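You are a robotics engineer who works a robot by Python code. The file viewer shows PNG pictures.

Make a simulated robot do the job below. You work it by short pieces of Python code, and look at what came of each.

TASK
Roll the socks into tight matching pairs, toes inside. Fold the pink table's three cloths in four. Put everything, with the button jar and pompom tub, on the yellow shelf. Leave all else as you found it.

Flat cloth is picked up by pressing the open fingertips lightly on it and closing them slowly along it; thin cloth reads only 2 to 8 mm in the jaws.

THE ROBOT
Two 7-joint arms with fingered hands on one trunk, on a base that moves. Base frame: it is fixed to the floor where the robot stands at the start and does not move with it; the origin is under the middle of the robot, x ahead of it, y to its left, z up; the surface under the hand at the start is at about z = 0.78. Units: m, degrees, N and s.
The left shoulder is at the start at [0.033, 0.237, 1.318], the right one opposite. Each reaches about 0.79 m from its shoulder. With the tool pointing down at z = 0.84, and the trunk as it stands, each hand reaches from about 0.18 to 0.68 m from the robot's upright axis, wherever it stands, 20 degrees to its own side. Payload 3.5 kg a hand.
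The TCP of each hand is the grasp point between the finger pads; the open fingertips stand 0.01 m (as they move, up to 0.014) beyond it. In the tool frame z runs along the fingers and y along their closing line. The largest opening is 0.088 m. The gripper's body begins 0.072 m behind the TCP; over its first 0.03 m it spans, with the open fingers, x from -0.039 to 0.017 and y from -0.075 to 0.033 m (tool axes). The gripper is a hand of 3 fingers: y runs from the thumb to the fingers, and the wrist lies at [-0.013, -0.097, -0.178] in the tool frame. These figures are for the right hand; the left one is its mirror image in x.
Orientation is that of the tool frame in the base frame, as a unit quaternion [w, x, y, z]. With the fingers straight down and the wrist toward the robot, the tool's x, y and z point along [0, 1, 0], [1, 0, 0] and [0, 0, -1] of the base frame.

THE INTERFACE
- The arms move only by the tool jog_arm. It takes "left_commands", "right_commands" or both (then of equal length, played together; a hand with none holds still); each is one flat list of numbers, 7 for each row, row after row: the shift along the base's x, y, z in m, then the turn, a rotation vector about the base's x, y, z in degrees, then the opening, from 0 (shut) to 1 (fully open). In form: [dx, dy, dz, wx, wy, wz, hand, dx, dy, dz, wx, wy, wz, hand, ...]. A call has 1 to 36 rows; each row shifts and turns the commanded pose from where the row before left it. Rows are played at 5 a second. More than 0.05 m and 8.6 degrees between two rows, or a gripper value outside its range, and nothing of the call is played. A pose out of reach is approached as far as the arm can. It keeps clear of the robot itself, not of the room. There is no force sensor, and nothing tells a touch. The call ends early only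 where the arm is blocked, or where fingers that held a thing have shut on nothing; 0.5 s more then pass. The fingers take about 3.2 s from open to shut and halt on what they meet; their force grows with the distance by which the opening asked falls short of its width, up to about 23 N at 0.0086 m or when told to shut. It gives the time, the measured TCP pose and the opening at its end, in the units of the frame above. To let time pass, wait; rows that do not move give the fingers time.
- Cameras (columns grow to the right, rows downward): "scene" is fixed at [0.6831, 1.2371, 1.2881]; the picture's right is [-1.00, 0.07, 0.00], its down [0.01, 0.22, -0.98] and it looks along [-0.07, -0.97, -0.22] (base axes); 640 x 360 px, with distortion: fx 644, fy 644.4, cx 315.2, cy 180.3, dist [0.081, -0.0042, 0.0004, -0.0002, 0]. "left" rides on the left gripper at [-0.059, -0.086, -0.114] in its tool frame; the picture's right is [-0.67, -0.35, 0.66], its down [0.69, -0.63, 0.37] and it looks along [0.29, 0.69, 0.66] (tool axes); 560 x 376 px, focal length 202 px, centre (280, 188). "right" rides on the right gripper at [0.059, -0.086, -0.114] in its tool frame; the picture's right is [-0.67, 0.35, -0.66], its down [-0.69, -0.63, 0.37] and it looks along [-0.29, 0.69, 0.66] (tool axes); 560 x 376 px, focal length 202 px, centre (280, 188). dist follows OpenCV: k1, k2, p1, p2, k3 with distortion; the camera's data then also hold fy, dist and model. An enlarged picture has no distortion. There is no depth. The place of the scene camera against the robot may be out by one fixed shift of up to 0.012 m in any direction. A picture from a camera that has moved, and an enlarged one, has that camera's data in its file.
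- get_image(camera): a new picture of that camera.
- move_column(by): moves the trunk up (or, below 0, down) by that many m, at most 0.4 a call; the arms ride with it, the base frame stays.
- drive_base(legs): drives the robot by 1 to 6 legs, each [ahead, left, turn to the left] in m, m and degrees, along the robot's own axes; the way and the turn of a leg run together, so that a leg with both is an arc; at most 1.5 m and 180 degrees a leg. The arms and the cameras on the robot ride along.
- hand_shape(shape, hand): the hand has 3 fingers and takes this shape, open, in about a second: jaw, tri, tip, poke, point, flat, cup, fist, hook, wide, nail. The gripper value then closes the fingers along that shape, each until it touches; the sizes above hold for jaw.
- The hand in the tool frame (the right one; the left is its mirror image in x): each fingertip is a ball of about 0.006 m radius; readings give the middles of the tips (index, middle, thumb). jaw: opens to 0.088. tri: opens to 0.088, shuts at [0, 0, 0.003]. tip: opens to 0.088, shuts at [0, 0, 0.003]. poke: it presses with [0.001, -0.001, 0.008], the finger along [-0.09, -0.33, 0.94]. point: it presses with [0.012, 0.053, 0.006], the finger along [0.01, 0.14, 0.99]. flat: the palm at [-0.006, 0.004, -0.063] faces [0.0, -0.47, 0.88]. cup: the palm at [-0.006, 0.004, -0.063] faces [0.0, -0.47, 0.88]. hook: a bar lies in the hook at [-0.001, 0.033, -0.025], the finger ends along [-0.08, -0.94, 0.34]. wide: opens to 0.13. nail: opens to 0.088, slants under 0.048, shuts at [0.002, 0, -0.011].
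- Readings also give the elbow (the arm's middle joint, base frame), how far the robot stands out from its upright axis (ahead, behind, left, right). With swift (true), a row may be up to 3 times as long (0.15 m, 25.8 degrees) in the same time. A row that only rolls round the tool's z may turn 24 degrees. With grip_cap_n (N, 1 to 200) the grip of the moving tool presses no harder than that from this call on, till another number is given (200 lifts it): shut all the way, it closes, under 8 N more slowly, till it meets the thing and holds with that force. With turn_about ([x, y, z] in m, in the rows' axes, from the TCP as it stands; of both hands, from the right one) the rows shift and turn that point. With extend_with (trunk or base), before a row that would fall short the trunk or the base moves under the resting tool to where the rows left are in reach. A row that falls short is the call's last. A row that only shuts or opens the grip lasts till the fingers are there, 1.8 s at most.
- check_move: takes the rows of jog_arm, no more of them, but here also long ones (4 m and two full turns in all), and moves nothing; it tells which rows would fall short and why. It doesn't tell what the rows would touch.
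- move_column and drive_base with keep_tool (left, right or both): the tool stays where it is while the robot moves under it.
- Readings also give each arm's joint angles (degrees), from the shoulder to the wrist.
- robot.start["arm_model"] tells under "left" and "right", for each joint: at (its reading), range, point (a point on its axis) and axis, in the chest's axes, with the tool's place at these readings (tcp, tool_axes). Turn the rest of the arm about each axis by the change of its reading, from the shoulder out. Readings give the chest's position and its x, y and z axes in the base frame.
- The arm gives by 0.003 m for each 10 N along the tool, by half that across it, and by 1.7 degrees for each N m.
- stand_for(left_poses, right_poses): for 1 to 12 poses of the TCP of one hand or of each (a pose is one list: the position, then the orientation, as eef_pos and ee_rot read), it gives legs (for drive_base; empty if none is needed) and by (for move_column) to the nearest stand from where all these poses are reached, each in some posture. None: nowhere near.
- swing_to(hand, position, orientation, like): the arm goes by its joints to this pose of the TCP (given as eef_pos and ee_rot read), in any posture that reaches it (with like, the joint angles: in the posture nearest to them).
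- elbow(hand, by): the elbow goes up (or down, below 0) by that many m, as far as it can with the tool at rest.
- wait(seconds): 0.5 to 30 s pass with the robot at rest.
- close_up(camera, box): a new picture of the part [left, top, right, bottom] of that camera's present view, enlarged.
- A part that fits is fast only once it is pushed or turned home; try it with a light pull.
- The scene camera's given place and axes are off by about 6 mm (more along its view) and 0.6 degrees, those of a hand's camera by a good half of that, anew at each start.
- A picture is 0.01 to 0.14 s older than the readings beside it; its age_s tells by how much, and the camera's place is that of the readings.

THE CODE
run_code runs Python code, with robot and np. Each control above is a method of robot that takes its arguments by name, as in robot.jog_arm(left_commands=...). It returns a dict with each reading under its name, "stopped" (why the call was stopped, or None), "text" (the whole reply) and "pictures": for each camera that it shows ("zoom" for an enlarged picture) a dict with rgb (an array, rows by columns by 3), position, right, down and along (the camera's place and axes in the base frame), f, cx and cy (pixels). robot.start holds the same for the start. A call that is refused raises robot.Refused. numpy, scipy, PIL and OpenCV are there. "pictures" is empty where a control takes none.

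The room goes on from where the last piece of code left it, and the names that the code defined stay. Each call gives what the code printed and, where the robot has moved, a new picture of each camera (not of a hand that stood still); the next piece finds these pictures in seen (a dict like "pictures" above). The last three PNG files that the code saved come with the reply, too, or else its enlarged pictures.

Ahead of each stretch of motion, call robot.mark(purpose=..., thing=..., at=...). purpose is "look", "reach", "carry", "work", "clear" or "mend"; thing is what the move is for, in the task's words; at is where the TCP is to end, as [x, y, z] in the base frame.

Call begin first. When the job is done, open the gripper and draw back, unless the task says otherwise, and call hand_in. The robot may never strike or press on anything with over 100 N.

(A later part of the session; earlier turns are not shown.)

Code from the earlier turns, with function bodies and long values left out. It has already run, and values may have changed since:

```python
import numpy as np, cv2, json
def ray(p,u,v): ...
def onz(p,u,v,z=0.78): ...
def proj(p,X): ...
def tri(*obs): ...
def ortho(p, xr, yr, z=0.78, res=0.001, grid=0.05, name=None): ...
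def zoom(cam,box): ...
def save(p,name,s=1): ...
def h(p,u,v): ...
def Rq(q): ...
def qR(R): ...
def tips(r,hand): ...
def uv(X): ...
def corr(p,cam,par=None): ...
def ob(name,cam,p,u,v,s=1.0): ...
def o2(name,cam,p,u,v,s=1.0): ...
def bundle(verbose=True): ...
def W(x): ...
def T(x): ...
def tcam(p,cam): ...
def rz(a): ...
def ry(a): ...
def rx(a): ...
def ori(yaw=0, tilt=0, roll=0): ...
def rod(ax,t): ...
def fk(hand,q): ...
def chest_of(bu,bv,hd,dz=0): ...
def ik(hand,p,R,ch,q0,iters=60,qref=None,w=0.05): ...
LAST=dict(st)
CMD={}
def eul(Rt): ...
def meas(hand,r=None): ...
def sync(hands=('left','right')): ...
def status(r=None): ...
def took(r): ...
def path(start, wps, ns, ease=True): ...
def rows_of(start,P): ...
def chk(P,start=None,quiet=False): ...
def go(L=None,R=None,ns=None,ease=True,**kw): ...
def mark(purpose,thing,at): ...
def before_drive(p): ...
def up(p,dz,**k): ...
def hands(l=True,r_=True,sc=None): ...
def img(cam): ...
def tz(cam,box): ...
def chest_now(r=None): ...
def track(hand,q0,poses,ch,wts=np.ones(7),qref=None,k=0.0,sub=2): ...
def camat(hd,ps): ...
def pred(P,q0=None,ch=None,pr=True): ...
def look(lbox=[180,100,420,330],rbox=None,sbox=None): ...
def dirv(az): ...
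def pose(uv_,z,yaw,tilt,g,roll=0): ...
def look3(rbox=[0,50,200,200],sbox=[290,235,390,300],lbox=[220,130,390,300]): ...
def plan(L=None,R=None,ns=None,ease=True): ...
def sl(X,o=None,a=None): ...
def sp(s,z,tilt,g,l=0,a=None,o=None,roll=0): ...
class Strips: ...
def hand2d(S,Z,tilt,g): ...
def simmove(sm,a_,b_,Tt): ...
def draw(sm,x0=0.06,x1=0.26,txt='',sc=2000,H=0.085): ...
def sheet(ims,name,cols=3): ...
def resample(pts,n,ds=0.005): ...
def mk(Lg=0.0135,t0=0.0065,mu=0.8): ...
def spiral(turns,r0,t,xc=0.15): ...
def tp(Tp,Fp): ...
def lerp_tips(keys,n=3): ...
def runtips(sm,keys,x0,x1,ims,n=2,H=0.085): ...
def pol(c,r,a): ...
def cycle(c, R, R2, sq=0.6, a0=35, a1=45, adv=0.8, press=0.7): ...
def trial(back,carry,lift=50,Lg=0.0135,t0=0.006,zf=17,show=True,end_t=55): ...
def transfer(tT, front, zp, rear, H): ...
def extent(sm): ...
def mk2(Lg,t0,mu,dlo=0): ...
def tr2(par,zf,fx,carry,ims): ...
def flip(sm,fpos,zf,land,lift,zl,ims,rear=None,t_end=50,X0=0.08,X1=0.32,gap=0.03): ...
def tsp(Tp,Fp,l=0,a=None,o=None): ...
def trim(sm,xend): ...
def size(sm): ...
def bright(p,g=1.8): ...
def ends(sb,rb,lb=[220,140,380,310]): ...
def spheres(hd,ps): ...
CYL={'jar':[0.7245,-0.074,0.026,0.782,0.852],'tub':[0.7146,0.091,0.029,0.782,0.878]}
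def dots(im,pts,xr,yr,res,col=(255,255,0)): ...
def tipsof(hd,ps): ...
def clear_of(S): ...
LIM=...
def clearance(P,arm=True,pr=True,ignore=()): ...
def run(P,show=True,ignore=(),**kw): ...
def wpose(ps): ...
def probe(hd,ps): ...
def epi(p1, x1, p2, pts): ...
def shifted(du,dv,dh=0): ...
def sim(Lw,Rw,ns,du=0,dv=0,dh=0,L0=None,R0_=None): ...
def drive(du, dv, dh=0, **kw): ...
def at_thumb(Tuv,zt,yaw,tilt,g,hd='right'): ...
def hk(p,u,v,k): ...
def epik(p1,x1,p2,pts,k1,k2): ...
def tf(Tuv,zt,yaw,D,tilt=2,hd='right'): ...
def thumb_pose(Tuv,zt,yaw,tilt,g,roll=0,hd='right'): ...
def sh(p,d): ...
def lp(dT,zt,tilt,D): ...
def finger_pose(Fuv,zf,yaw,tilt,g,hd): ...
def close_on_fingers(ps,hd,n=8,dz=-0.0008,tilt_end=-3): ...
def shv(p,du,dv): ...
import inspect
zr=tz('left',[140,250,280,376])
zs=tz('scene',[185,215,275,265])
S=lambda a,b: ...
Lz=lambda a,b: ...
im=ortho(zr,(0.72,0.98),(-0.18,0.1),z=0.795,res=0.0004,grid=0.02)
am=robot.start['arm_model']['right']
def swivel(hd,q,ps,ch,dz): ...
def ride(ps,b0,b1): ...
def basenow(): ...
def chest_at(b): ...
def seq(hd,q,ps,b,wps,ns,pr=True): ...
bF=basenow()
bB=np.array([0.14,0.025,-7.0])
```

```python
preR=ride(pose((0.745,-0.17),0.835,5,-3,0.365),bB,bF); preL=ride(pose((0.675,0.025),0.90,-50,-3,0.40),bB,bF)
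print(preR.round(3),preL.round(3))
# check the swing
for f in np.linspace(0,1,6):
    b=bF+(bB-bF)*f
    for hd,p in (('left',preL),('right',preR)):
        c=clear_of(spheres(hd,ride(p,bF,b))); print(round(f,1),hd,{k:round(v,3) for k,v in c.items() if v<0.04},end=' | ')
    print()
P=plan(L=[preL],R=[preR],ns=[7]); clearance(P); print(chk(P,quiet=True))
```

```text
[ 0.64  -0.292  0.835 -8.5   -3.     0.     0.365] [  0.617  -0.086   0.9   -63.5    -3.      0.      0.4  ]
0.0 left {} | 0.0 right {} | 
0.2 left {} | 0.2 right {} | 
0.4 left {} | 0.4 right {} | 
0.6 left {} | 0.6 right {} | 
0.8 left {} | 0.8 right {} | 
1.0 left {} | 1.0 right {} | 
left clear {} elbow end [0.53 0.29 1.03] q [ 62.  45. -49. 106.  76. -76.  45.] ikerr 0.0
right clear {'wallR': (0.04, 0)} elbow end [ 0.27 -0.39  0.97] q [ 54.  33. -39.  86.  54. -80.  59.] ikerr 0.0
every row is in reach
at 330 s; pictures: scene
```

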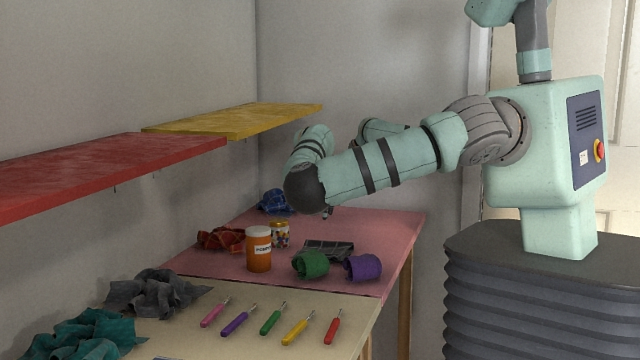

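```python
tR=pose((0.805,-0.10),0.79,5,-2,0.365)
mark('reach','red cloth',tR)
r=took(robot.elbow(hand='right',by=-0.04)); print(r['stopped']); status()
P=plan(L=[preL],R=[preR],ns=[7]); run(P)
d=bB-basenow(); drive(*d); status()
pl_=img('left'); pr_=img('right'); save(bright(pl_,1.6),'a.png',2); save(bright(pr_,1.6),'b.png',2)
```

```text
None
t 330.6 base [0.0967 0.0391] -20.5 chest [0.1196 0.033  1.133 ] trunk [-0.211, 0.244]
  left [ 0.5907 -0.031   0.8897] [-84.    1.9  -0.2] err mm [ 0.7 -1.  -0.3] gap 0.0316 elbow [0.52  0.338 1.037] q [59.1, 53.4, -47.4, 109.5, 95.7, -75.4, 18.1]
  right [ 0.6604 -0.4101  0.8655] [-16.1  -4.1  -0. ] err mm [ 0.4 -0.1  0.5] gap 0.0383 elbow [ 0.271 -0.38   0.966] q [53.9, 29.2, -15.8, 73.4, 50.6, -82.8, 41.4]
t 332.4 base [0.0967 0.0391] -20.5 chest [0.1193 0.0328 1.1331] trunk [-0.211, 0.244]
  left [ 0.6175 -0.0871  0.8989] [-63.5  -3.2   0.1] err mm [ 0.5 -1.3 -1.1] gap 0.0351 elbow [0.529 0.295 1.027] q [62.5, 45.4, -49.4, 106.4, 75.8, -75.6, 45.5]
  right [ 0.6394 -0.2913  0.8356] [-8.5 -3.  -0.1] err mm [-0.1  0.5  0.6] gap 0.0324 elbow [ 0.26  -0.343  0.926] q [47.9, 21.6, -22.2, 86.5, 46.7, -89.1, 49.1]
t 334.0 base [0.1394 0.0248] -7.0 chest [0.1649 0.0236 1.133 ] trunk [-0.211, 0.244]
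  left [0.6773 0.0208 0.8992] [-50.3  -3.   -0. ] err mm [0. 0. 0.] gap 0.0351 elbow [0.503 0.372 1.028] q [62.7, 45.4, -49.4, 106.3, 76.2, -75.7, 45.3]
  right [ 0.7454 -0.1729  0.835 ] [ 4.8 -2.9 -0. ] err mm [0. 0. 0.] gap 0.0324 elbow [ 0.388 -0.311  0.926] q [48.0, 21.6, -22.2, 86.3, 46.7, -89.0, 49.0]
at 334 s; pictures: scene, right, left, a.png, b.png
```

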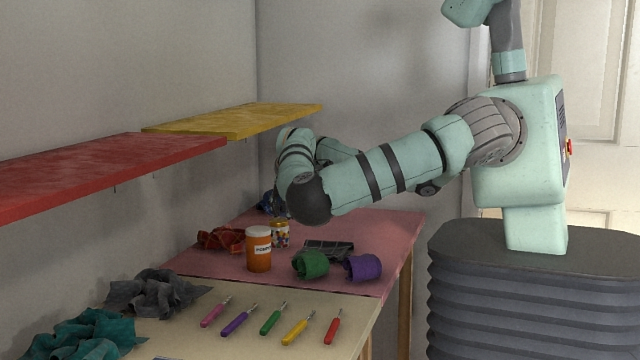

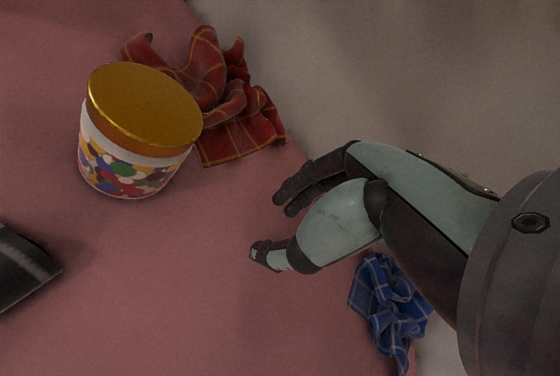

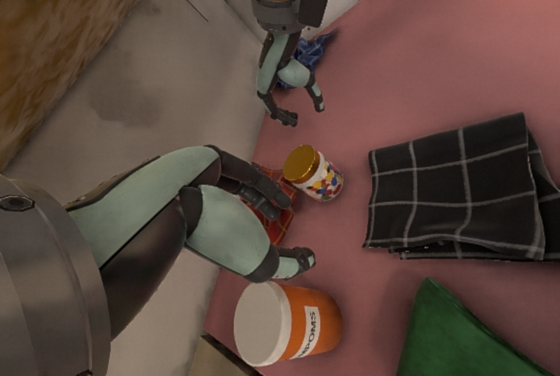

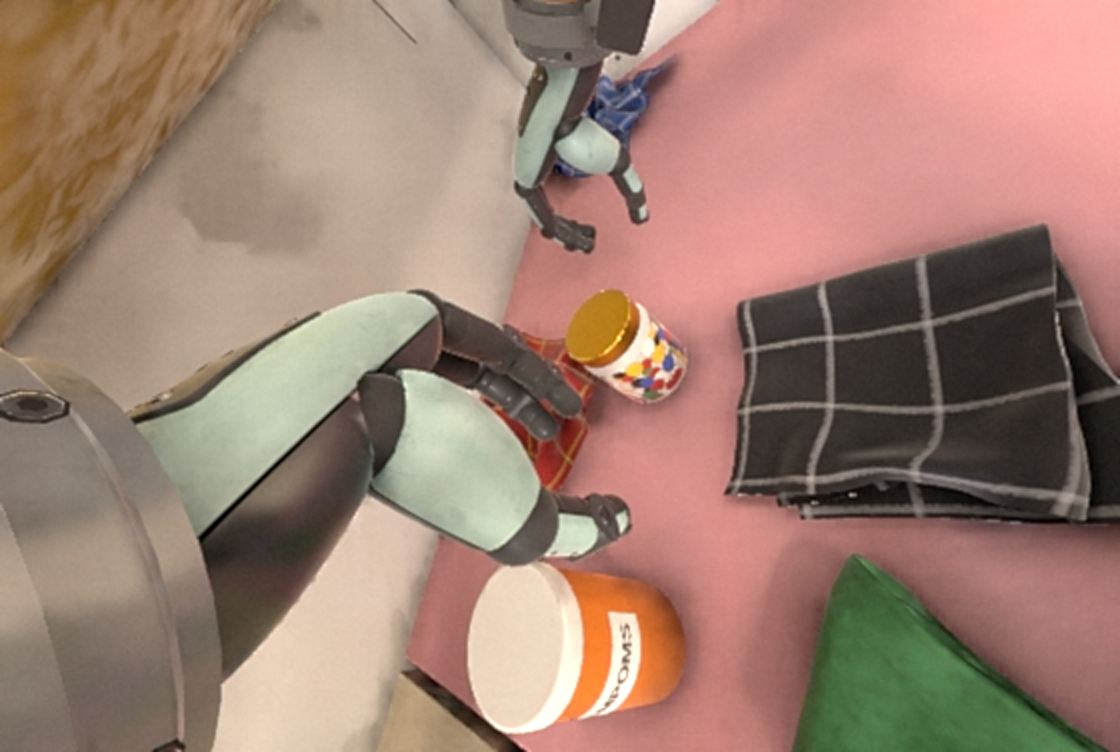

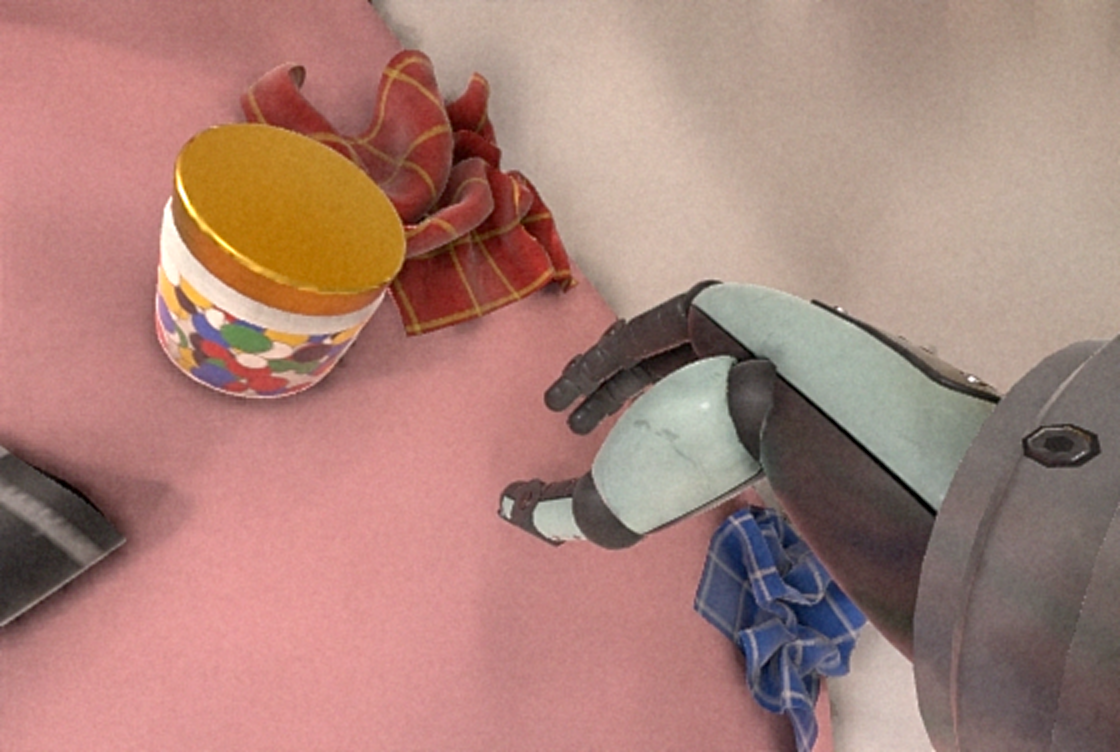

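```python
z2=tz('right',[105,15,305,175]); save(bright(z2,2.2),'a.png',2)
im=ortho(z2,(0.74,0.94),(-0.18,0.06),z=0.784,res=0.0003,grid=0.02); save(bright(im,2.2),'b.png')
print(z2['position'])
print('FR',onz(*h(pr_,408,336),0.783).round(4),'edge',onz(*h(pr_,478,318),0.783).round(4),onz(*h(pr_,388,290),0.783).round(4))
print('FL proj',proj(z2,[[0.8177,0.0202,0.7834],[0.8213,0.0089,0.8036],[0.8394,-0.0139,0.7854],[0.7928,-0.0096,0.7867]])*2)
```

```text
[ 0.6522 -0.1232  0.9411]
FR [ 0.7749 -0.1054  0.783 ] edge [ 0.8178 -0.1196  0.783 ] [ 0.7852 -0.0832  0.783 ]
FL proj [[241.5306 145.6452]
 [327.8909 108.9859]
 [451.8025 269.4655]
 [252.9525 276.8604]]
at 334 s; pictures: a.png, b.png
```

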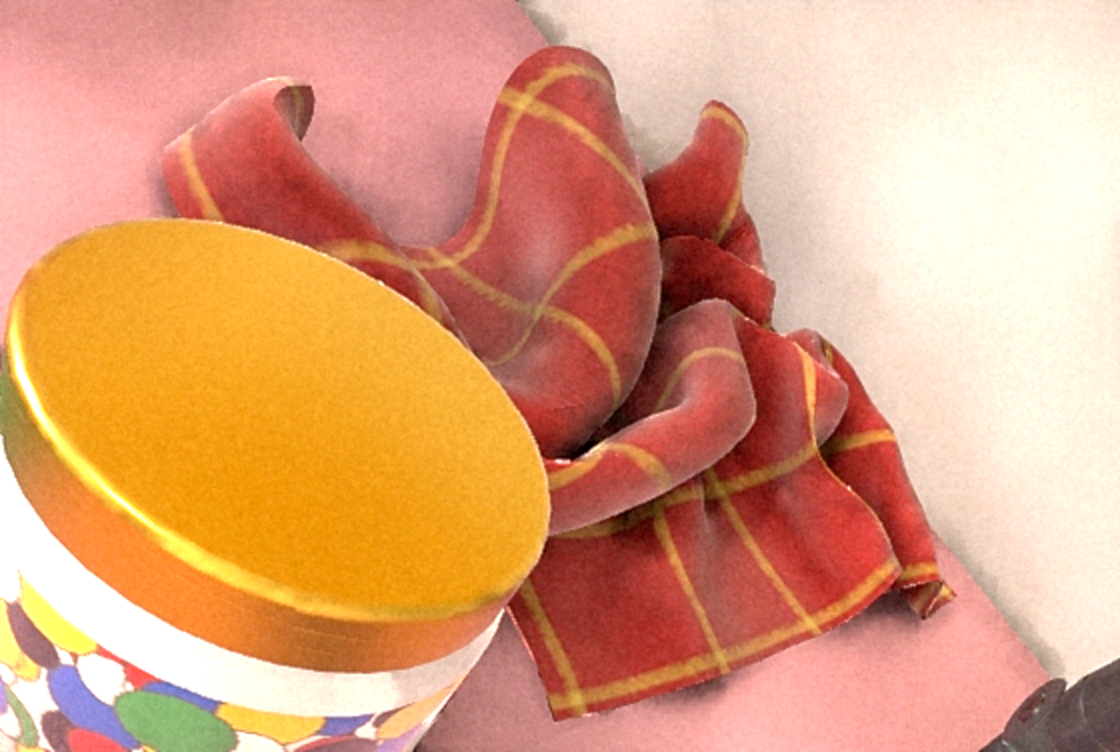

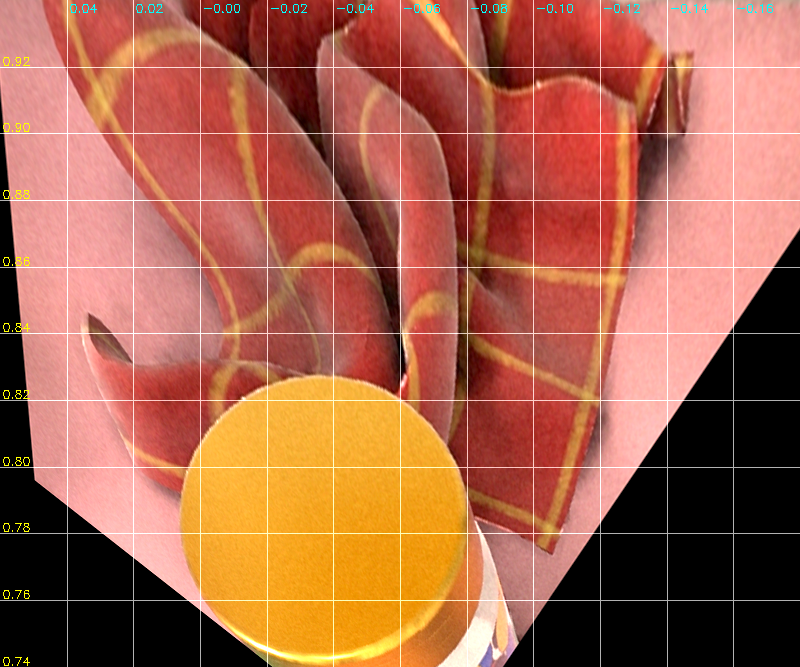

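```python
gL=finger_pose((0.833,-0.006),0.7905,-40,-2,0.40,'left'); print(gL.round(4),tipsof('left',gL).round(4))
Lw=[pose((0.735,0.012),0.865,-44,-8,0.40),up(gL,0.04,u=gL[0]-0.018,tilt=-6),up(gL,0.022)]
P=plan(L=Lw,ns=[3,3,2]); clearance(P); print(chk(P,quiet=True)); print(probe('left',gL))
P2=plan(L=Lw+[gL],ns=[3,3,2,2]); clearance(P2)
```

```text
[  0.8136   0.0077   0.7927 -40.      -2.       0.       0.4   ] [[ 0.8272 -0.0129  0.7905]
 [ 0.8388  0.0009  0.7905]
 [ 0.7956  0.0228  0.7899]]
left clear {'jar': (0.038, 2), 'tub': (0.024, 2), 'shelf': (0.02, 4)} elbow end [0.53 0.27 1.01] q [ 69.  26. -51.  58.  71. -58.  23.] ikerr 0.0
every row is in reach
0
left clear {'jar': (0.038, 2), 'tub': (0.015, 9), 'shelf': (0.02, 4), 'table(body)': (0.041, 9)} elbow end [0.52 0.26 1.  ] q [ 68.  24. -51.  55.  70. -55.  20.] ikerr 0.0
at 334 s; pictures: scene
```

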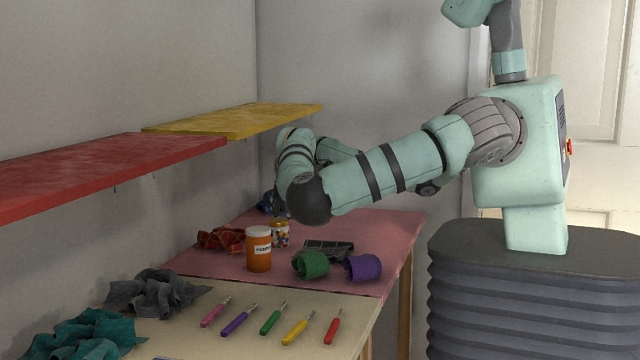

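```python
mark('reach','red cloth',gL); run(P)
zl=tz('left',[215,130,395,310]); save(bright(zl,2.0),'a.png',2)
z2=tz('right',[105,0,265,120]); save(bright(z2,2.2),'b.png',2)
zs=tz('scene',[185,205,275,260]); save(bright(zs,2.0),'c.png',1.5)
```

```text
t 336.1 base [0.1394 0.0248] -7.0 chest [0.1643 0.0229 1.1331] trunk [-0.211, 0.244]
  left [0.813  0.007  0.8149] [-39.9  -2.    0.1] err mm [-0.6 -0.7  0.2] gap 0.0351 elbow [0.522 0.272 1.012] q [68.3, 26.7, -50.3, 59.8, 70.3, -58.7, 24.0]
  right [ 0.7446 -0.1734  0.8355] [ 4.8 -3.   0.2] err mm [-0.8 -0.5  0.5] gap 0.0324 elbow [ 0.388 -0.311  0.926] q [47.9, 21.6, -22.2, 86.5, 46.7, -89.1, 49.1]
at 336 s; pictures: scene, left, a.png, b.png, c.png
```

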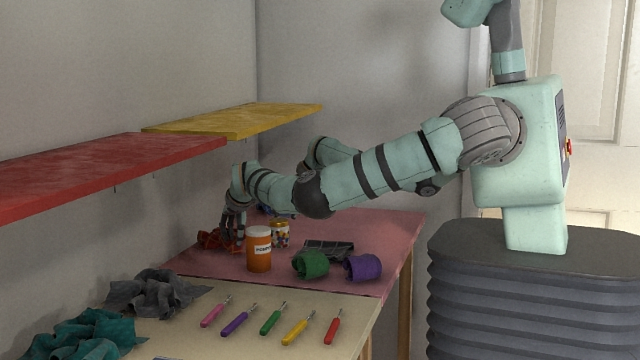

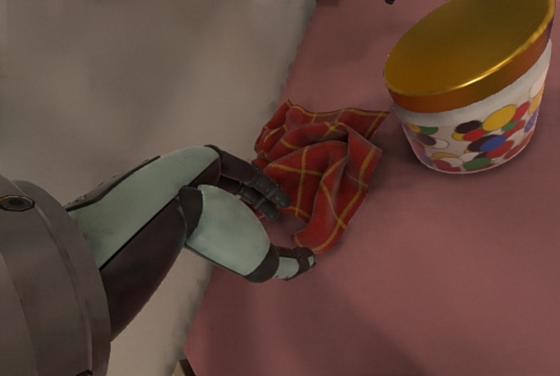

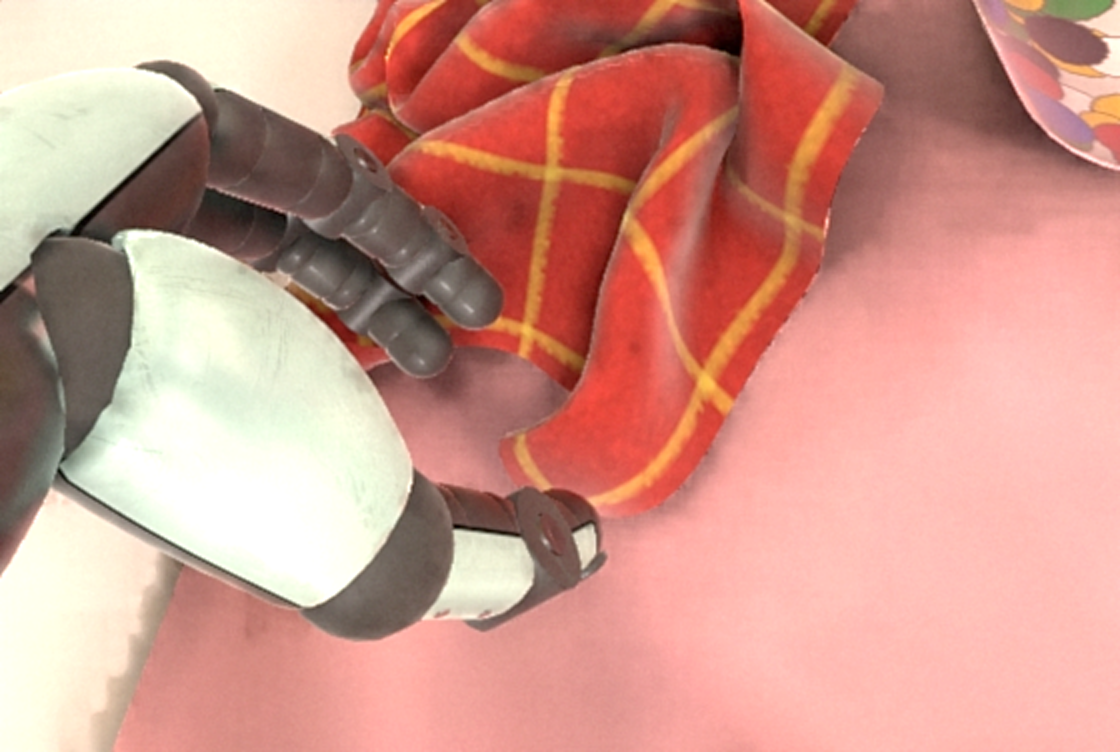

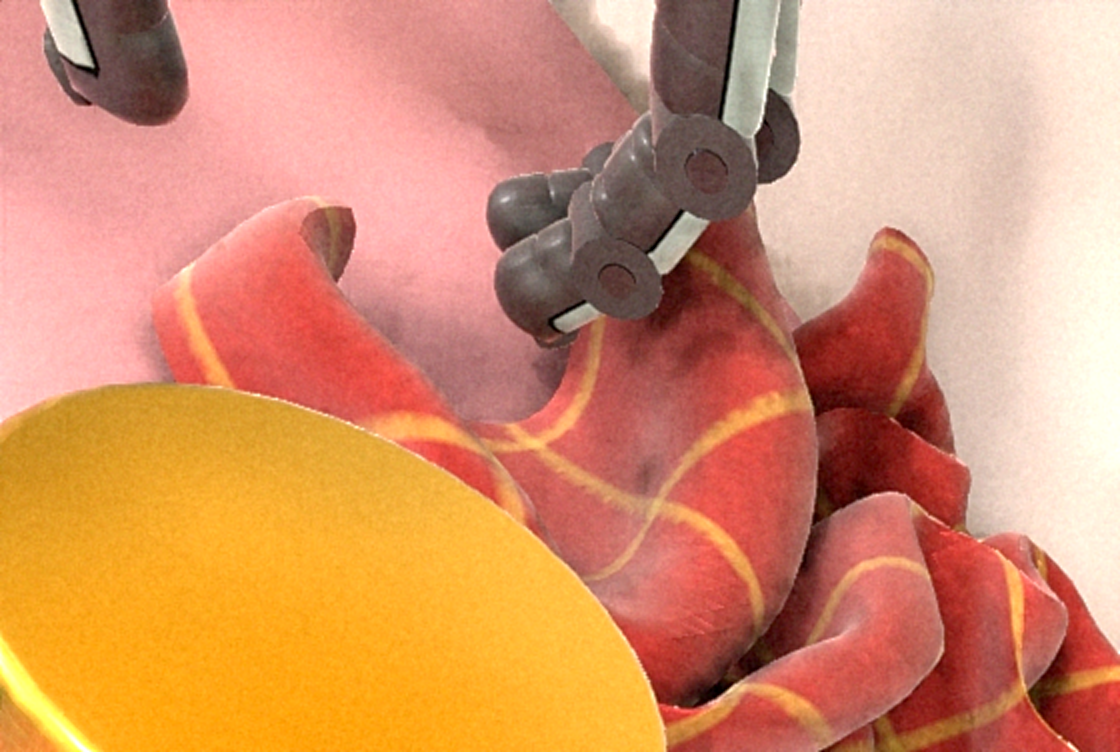

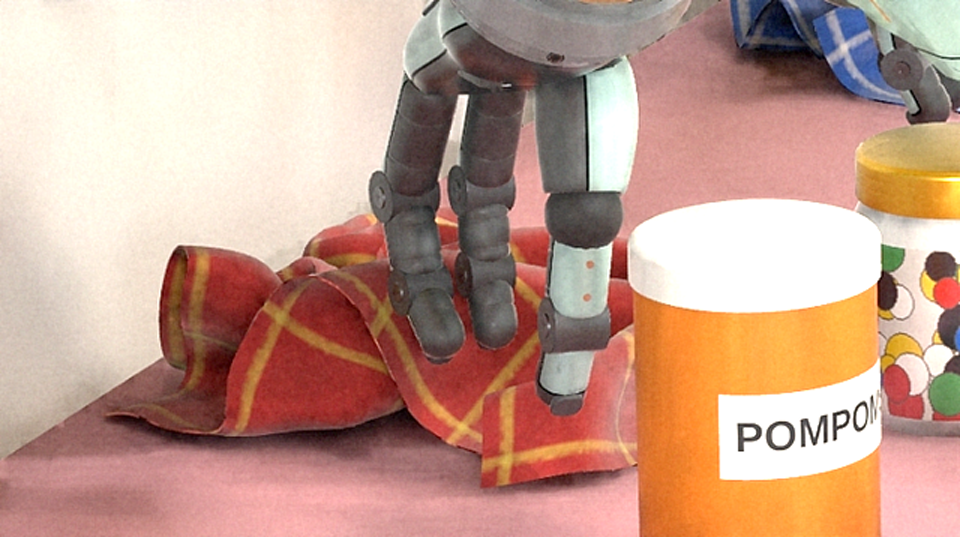

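```python
Lz=lambda a,b:hk(zl,a,b,2); Rz=lambda a,b:hk(z2,a,b,2); S=lambda a,b:hk(zs,a,b,1.5)
print('top end',tri(Lz(501,440),Rz(354,208),S(485,395)))
print('x3',tri(Lz(527,333),Rz(533,440),S(457,435)))
print('x1',tri(Lz(552,174),Rz(655,508)))
for q in [(560,410),(585,370),(600,290),(625,220)]:
    print(q,epik(zl,q,z2,[(302,225),(350,300),(430,375),(490,450),(540,520)],2,2))
for q in [(640,512),(690,480),(733,408),(790,310)]: print(q,onz(*Lz(*q),0.784).round(4))
```

```text
top end (array([0.8197, 0.0124, 0.8049]), [0.0003, 0.0008, 0.0007])
x3 (array([ 0.8388, -0.0122,  0.7855]), [0.0007, 0.0011, 0.0012])
x1 (array([ 0.8248, -0.0408,  0.8077]), [0.0, 0.0])
(560, 410) (array([0.8105, 0.0041, 0.8024]), np.float64(0.0))
(585, 370) (array([ 0.798 , -0.0016,  0.8145]), np.float64(0.0))
(600, 290) (array([ 0.8032, -0.0168,  0.8099]), np.float64(0.0))
(625, 220) (array([ 0.802, -0.03 ,  0.81 ]), np.float64(0.0))
(640, 512) [0.8012 0.0165 0.784 ]
(690, 480) [0.793  0.0086 0.784 ]
(733, 408) [ 0.7882 -0.0054  0.784 ]
(790, 310) [ 0.782  -0.0245  0.784 ]
at 336 s; pictures: none, as the robot has not moved
```

```python
gL=np.array(pose((0.8085,0.0045),0.7925,-40,-2,0.43))
P=plan(L=[up(gL,0.012),gL,up(gL,0,g=0.2),up(gL,0,g=0),up(gL,0,g=0)],ns=[1,2,3,3,1]); clearance(P)
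mark('reach','red cloth',gL); run(P,grip_cap_n=9)
zl=tz('left',[215,130,395,310]); save(bright(zl,2.0),'a.png',2)
z2=tz('right',[105,0,265,120]); save(bright(z2,2.2),'b.png',2)
```

```text
left clear {'tub': (0.013, 2), 'shelf': (0.038, 0), 'table(body)': (0.04, 2)} elbow end [0.52 0.27 1.  ] q [ 67.  25. -51.  57.  69. -55.  22.] ikerr 0.0
t 339.9 base [0.1394 0.0248] -7.0 chest [0.1643 0.0229 1.133 ] trunk [-0.211, 0.244]
  left [0.8078 0.004  0.7928] [-39.9  -2.2   0.1] err mm [-0.7 -0.5  0.3] gap 0.0086 elbow [0.518 0.268 1.001] q [66.7, 25.3, -51.0, 58.5, 68.0, -56.0, 23.3]
  right [ 0.7447 -0.1735  0.8354] [ 4.8 -3.   0.2] err mm [-0.7 -0.6  0.4] gap 0.0324 elbow [ 0.388 -0.311  0.926] q [47.9, 21.6, -22.2, 86.5, 46.7, -89.1, 49.1]
at 340 s; pictures: scene, left, a.png, b.png
```

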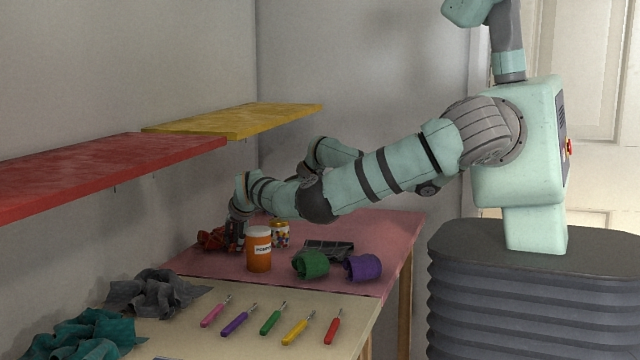

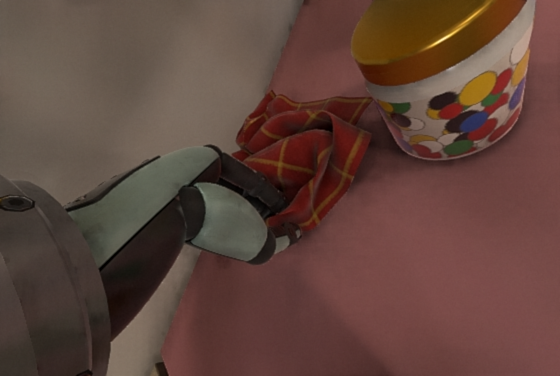

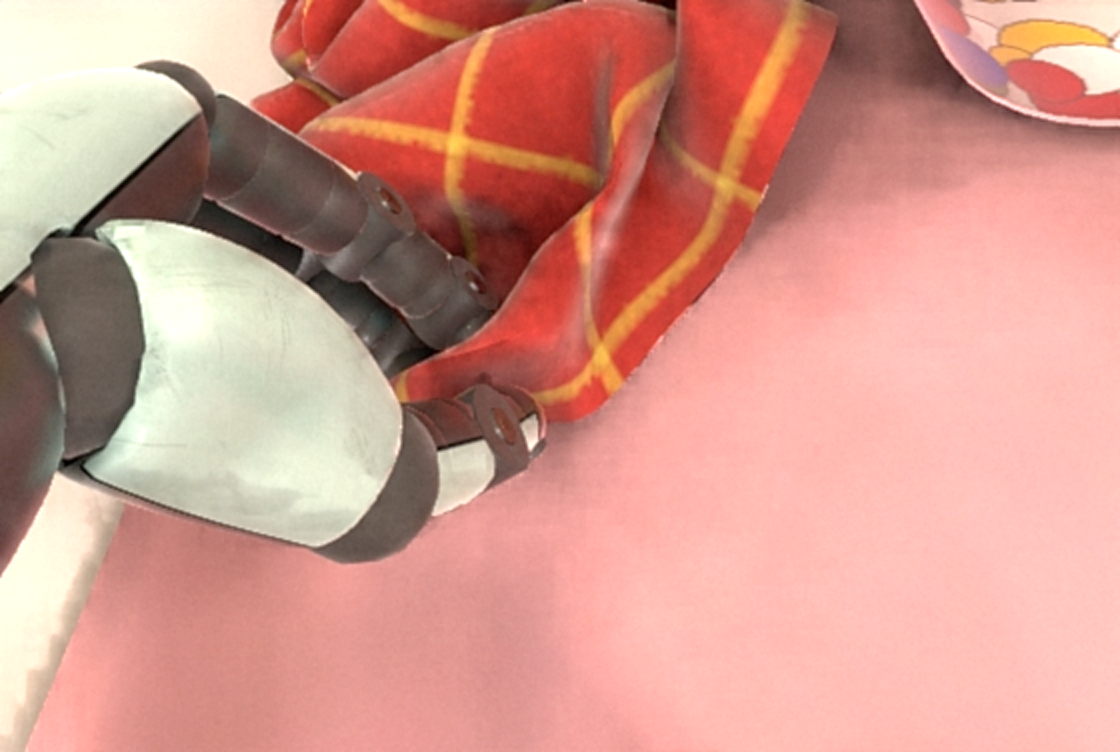

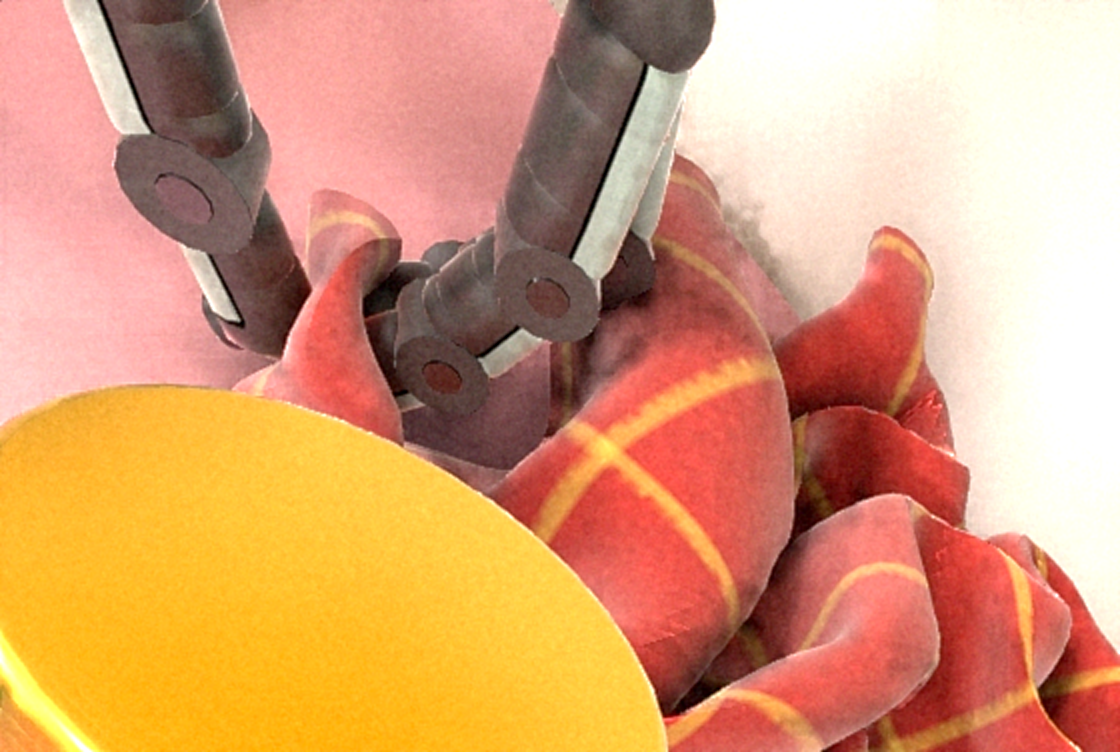

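```python
gR=thumb_pose((0.7880,-0.0965),0.786,-8,-1.5,0.365); gR[2]=0.7887; print(gR.round(4),tipsof('right',gR).round(4))
c=CMD['left'].copy()
Lw=[up(c,0.022,u=0.808,v=0.008,tilt=-5,yaw=-43),up(c,0.042,u=0.805,v=0.016,tilt=-10,yaw=-47),up(c,0.045,u=0.805,v=0.017,tilt=-11,yaw=-48)]
Rw=[pose((0.772,-0.155),0.828,2,-3,0.365),pose((0.80,-0.115),0.815,-5,-2,0.365),up(gR,0.012)]
P=plan(L=Lw,R=Rw,ns=[3,3,2]); clearance(P); print(chk(P,quiet=True))
P2=plan(L=Lw+[None],R=Rw+[gR],ns=[3,3,2,2]); clearance(P2); print(chk(P2,quiet=True))
```

```text
[ 0.8098 -0.0996  0.7887 -8.     -1.5     0.      0.365 ] [[ 0.8327 -0.0957  0.7863]
 [ 0.8302 -0.1135  0.7863]
 [ 0.788  -0.0965  0.7861]]
left clear {'tub': (0.015, 0), 'shelf': (0.024, 7)} elbow end [0.51 0.31 1.  ] q [ 63.  33. -47.  69.  74. -51.  11.] ikerr 0.0
right clear {'jar': (0.022, 7), 'shelf': (0.037, 5)} elbow end [ 0.45 -0.22  0.97] q [ 64.   7. -28.  52.  30. -76.  61.] ikerr 0.0
every row is in reach
left clear {'tub': (0.015, 0), 'shelf': (0.024, 9)} elbow end [0.51 0.31 1.  ] q [ 63.  33. -47.  69.  74. -51.  11.] ikerr 0.0
right clear {'jar': (0.018, 9), 'shelf': (0.037, 5), 'table(body)': (0.037, 9)} elbow end [ 0.45 -0.21  0.97] q [ 64.   7. -28.  50.  29. -74.  61.] ikerr 0.0
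every row is in reach
at 340 s; pictures: scene
```

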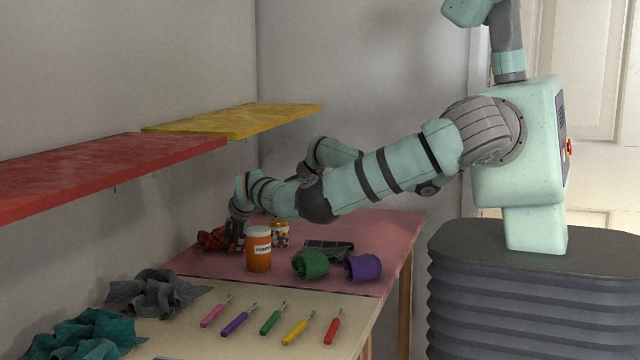

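```python
mark('reach','red cloth',gR); run(P)
z2=tz('right',[160,100,340,290]); save(bright(z2,2.2),'a.png',2)
pr_=img('right'); im=ortho(pr_,(0.75,0.89),(-0.16,0.0),z=0.784,res=0.0002,grid=0.02); im=dots(bright(im,2.2),tipsof('right',gR),(0.75,0.89),(-0.16,0.0),0.0002); save(im,'b.png')
pl_=img('left'); save(bright(pl_,1.8),'c.png',2)
```

```text
t 342.9 base [0.1394 0.0248] -7.0 chest [0.1645 0.0236 1.1335] trunk [-0.211, 0.244]
  left [0.8038 0.0167 0.8379] [-47.9 -11.    0.1] err mm [-1.2 -0.3  0.4] gap 0.0076 elbow [0.511 0.315 1.001] q [62.9, 33.2, -47.0, 70.7, 73.2, -51.3, 12.8]
  right [ 0.8093 -0.101   0.801 ] [-7.9 -1.7 -0.1] err mm [-0.5 -1.4  0.3] gap 0.0324 elbow [ 0.444 -0.226  0.974] q [63.9, 8.8, -31.1, 53.8, 32.5, -77.1, 63.4]
at 343 s; pictures: scene, right, left, a.png, b.png, c.png
```

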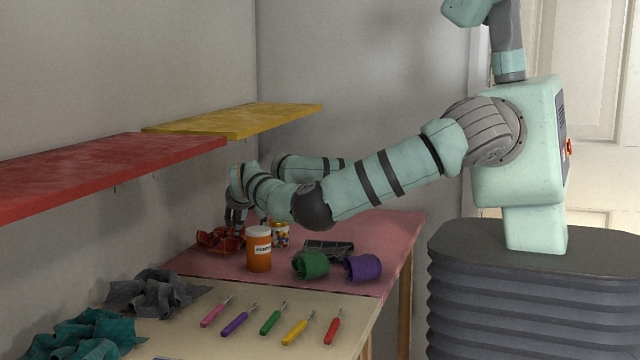

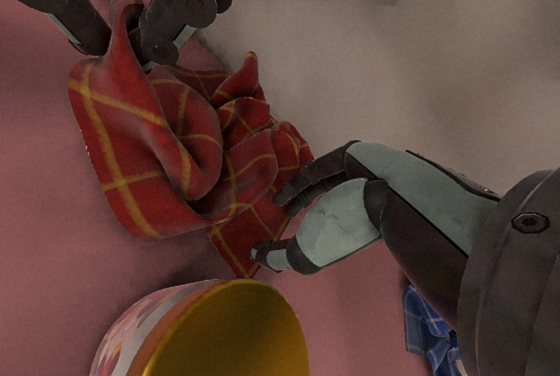

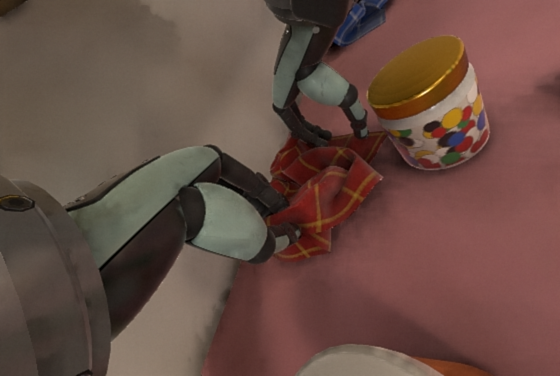

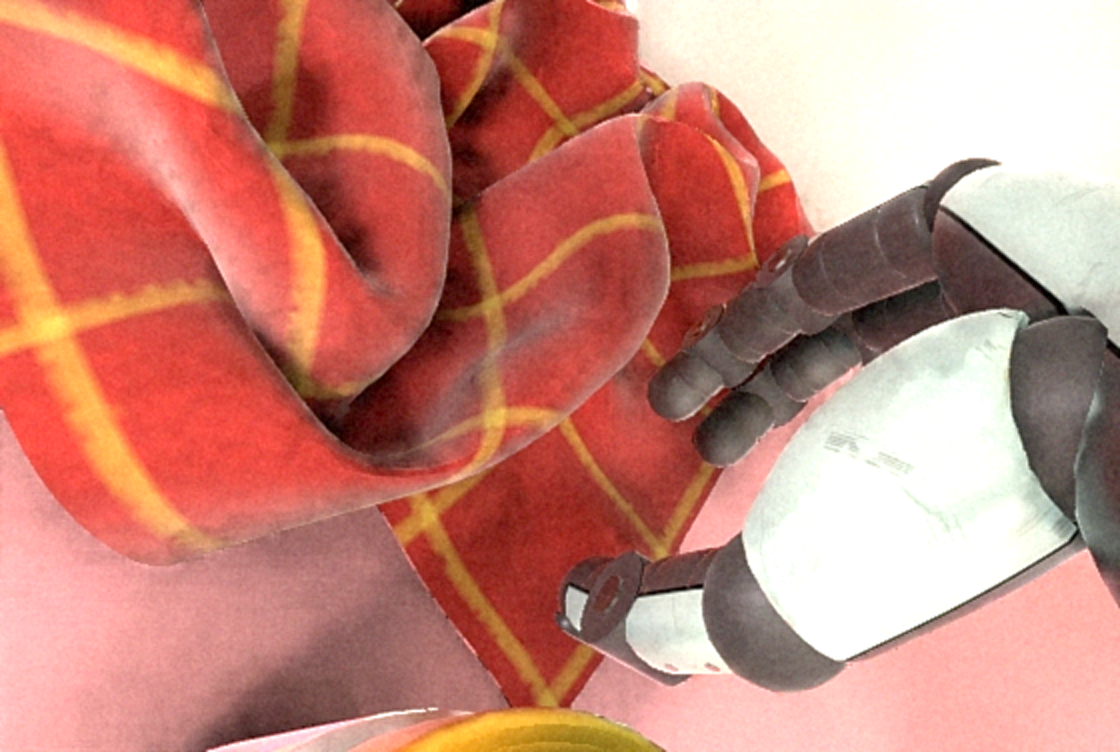

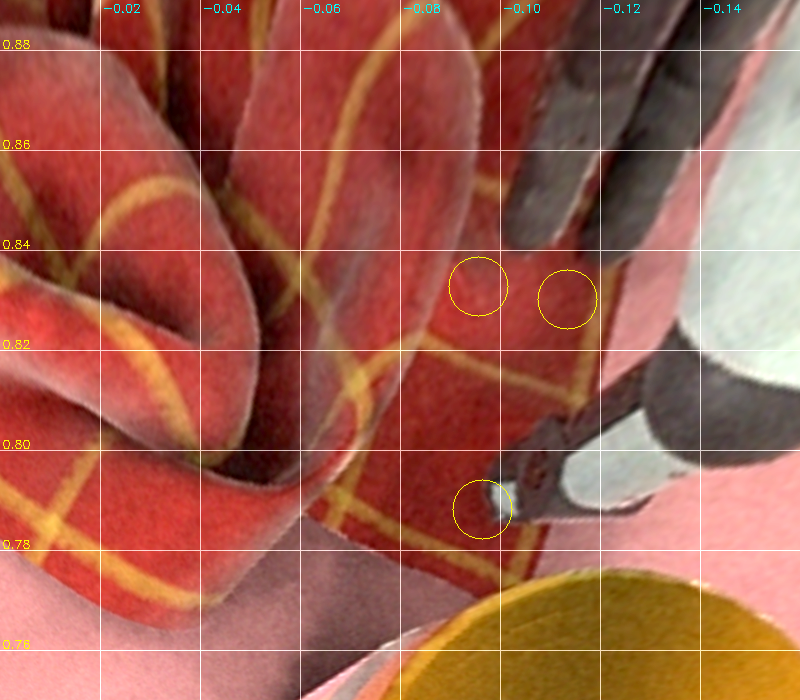

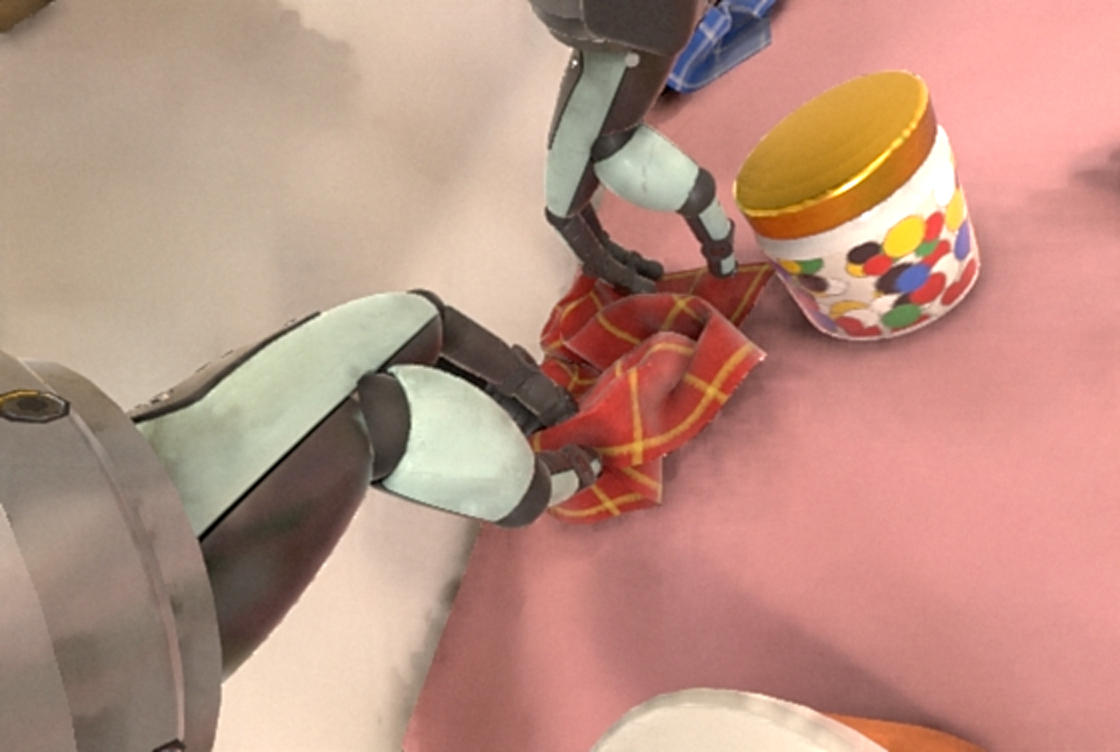

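```python
gR=thumb_pose((0.7825,-0.0972),0.786,-8,-1.5,0.365); gR[2]=0.7887
P=plan(R=[gR,gR],ns=[2,1]); cl=close_on_fingers(gR,'right',9); P['right']=np.vstack([P['right'],cl,[cl[-1]]]); clearance(P)
mark('reach','red cloth',cl[-1]); run(P,grip_cap_n=9)
z2=tz('right',[160,100,340,290]); save(bright(z2,2.2),'a.png',2)
zl=tz('left',[250,80,430,260]); save(bright(zl,2.0),'b.png',2)
```

```text
right clear {'jar': (0.013, 1), 'table(body)': (0.036, 12)} elbow end [ 0.45 -0.22  0.98] q [ 66.   8. -33.  46.  30. -69.  62.] ikerr 0.0
hand-hand 0.044 11
t 346.0 base [0.1394 0.0248] -7.0 chest [0.1641 0.0237 1.1335] trunk [-0.211, 0.244]
  left [0.8043 0.0169 0.8381] [-48.1 -11.    0.1] err mm [-0.7 -0.1  0.6] gap 0.0076 elbow [0.511 0.315 1.001] q [63.0, 33.1, -47.0, 70.5, 73.3, -51.2, 12.5]
  right [ 0.8196 -0.1029  0.7894] [-7.8 -3.  -0.1] err mm [-0.5 -0.5  1.5] gap 0.0089 elbow [ 0.448 -0.219  0.979] q [65.3, 8.0, -32.3, 48.0, 30.2, -70.6, 61.7]
at 346 s; pictures: scene, right, a.png, b.png
```

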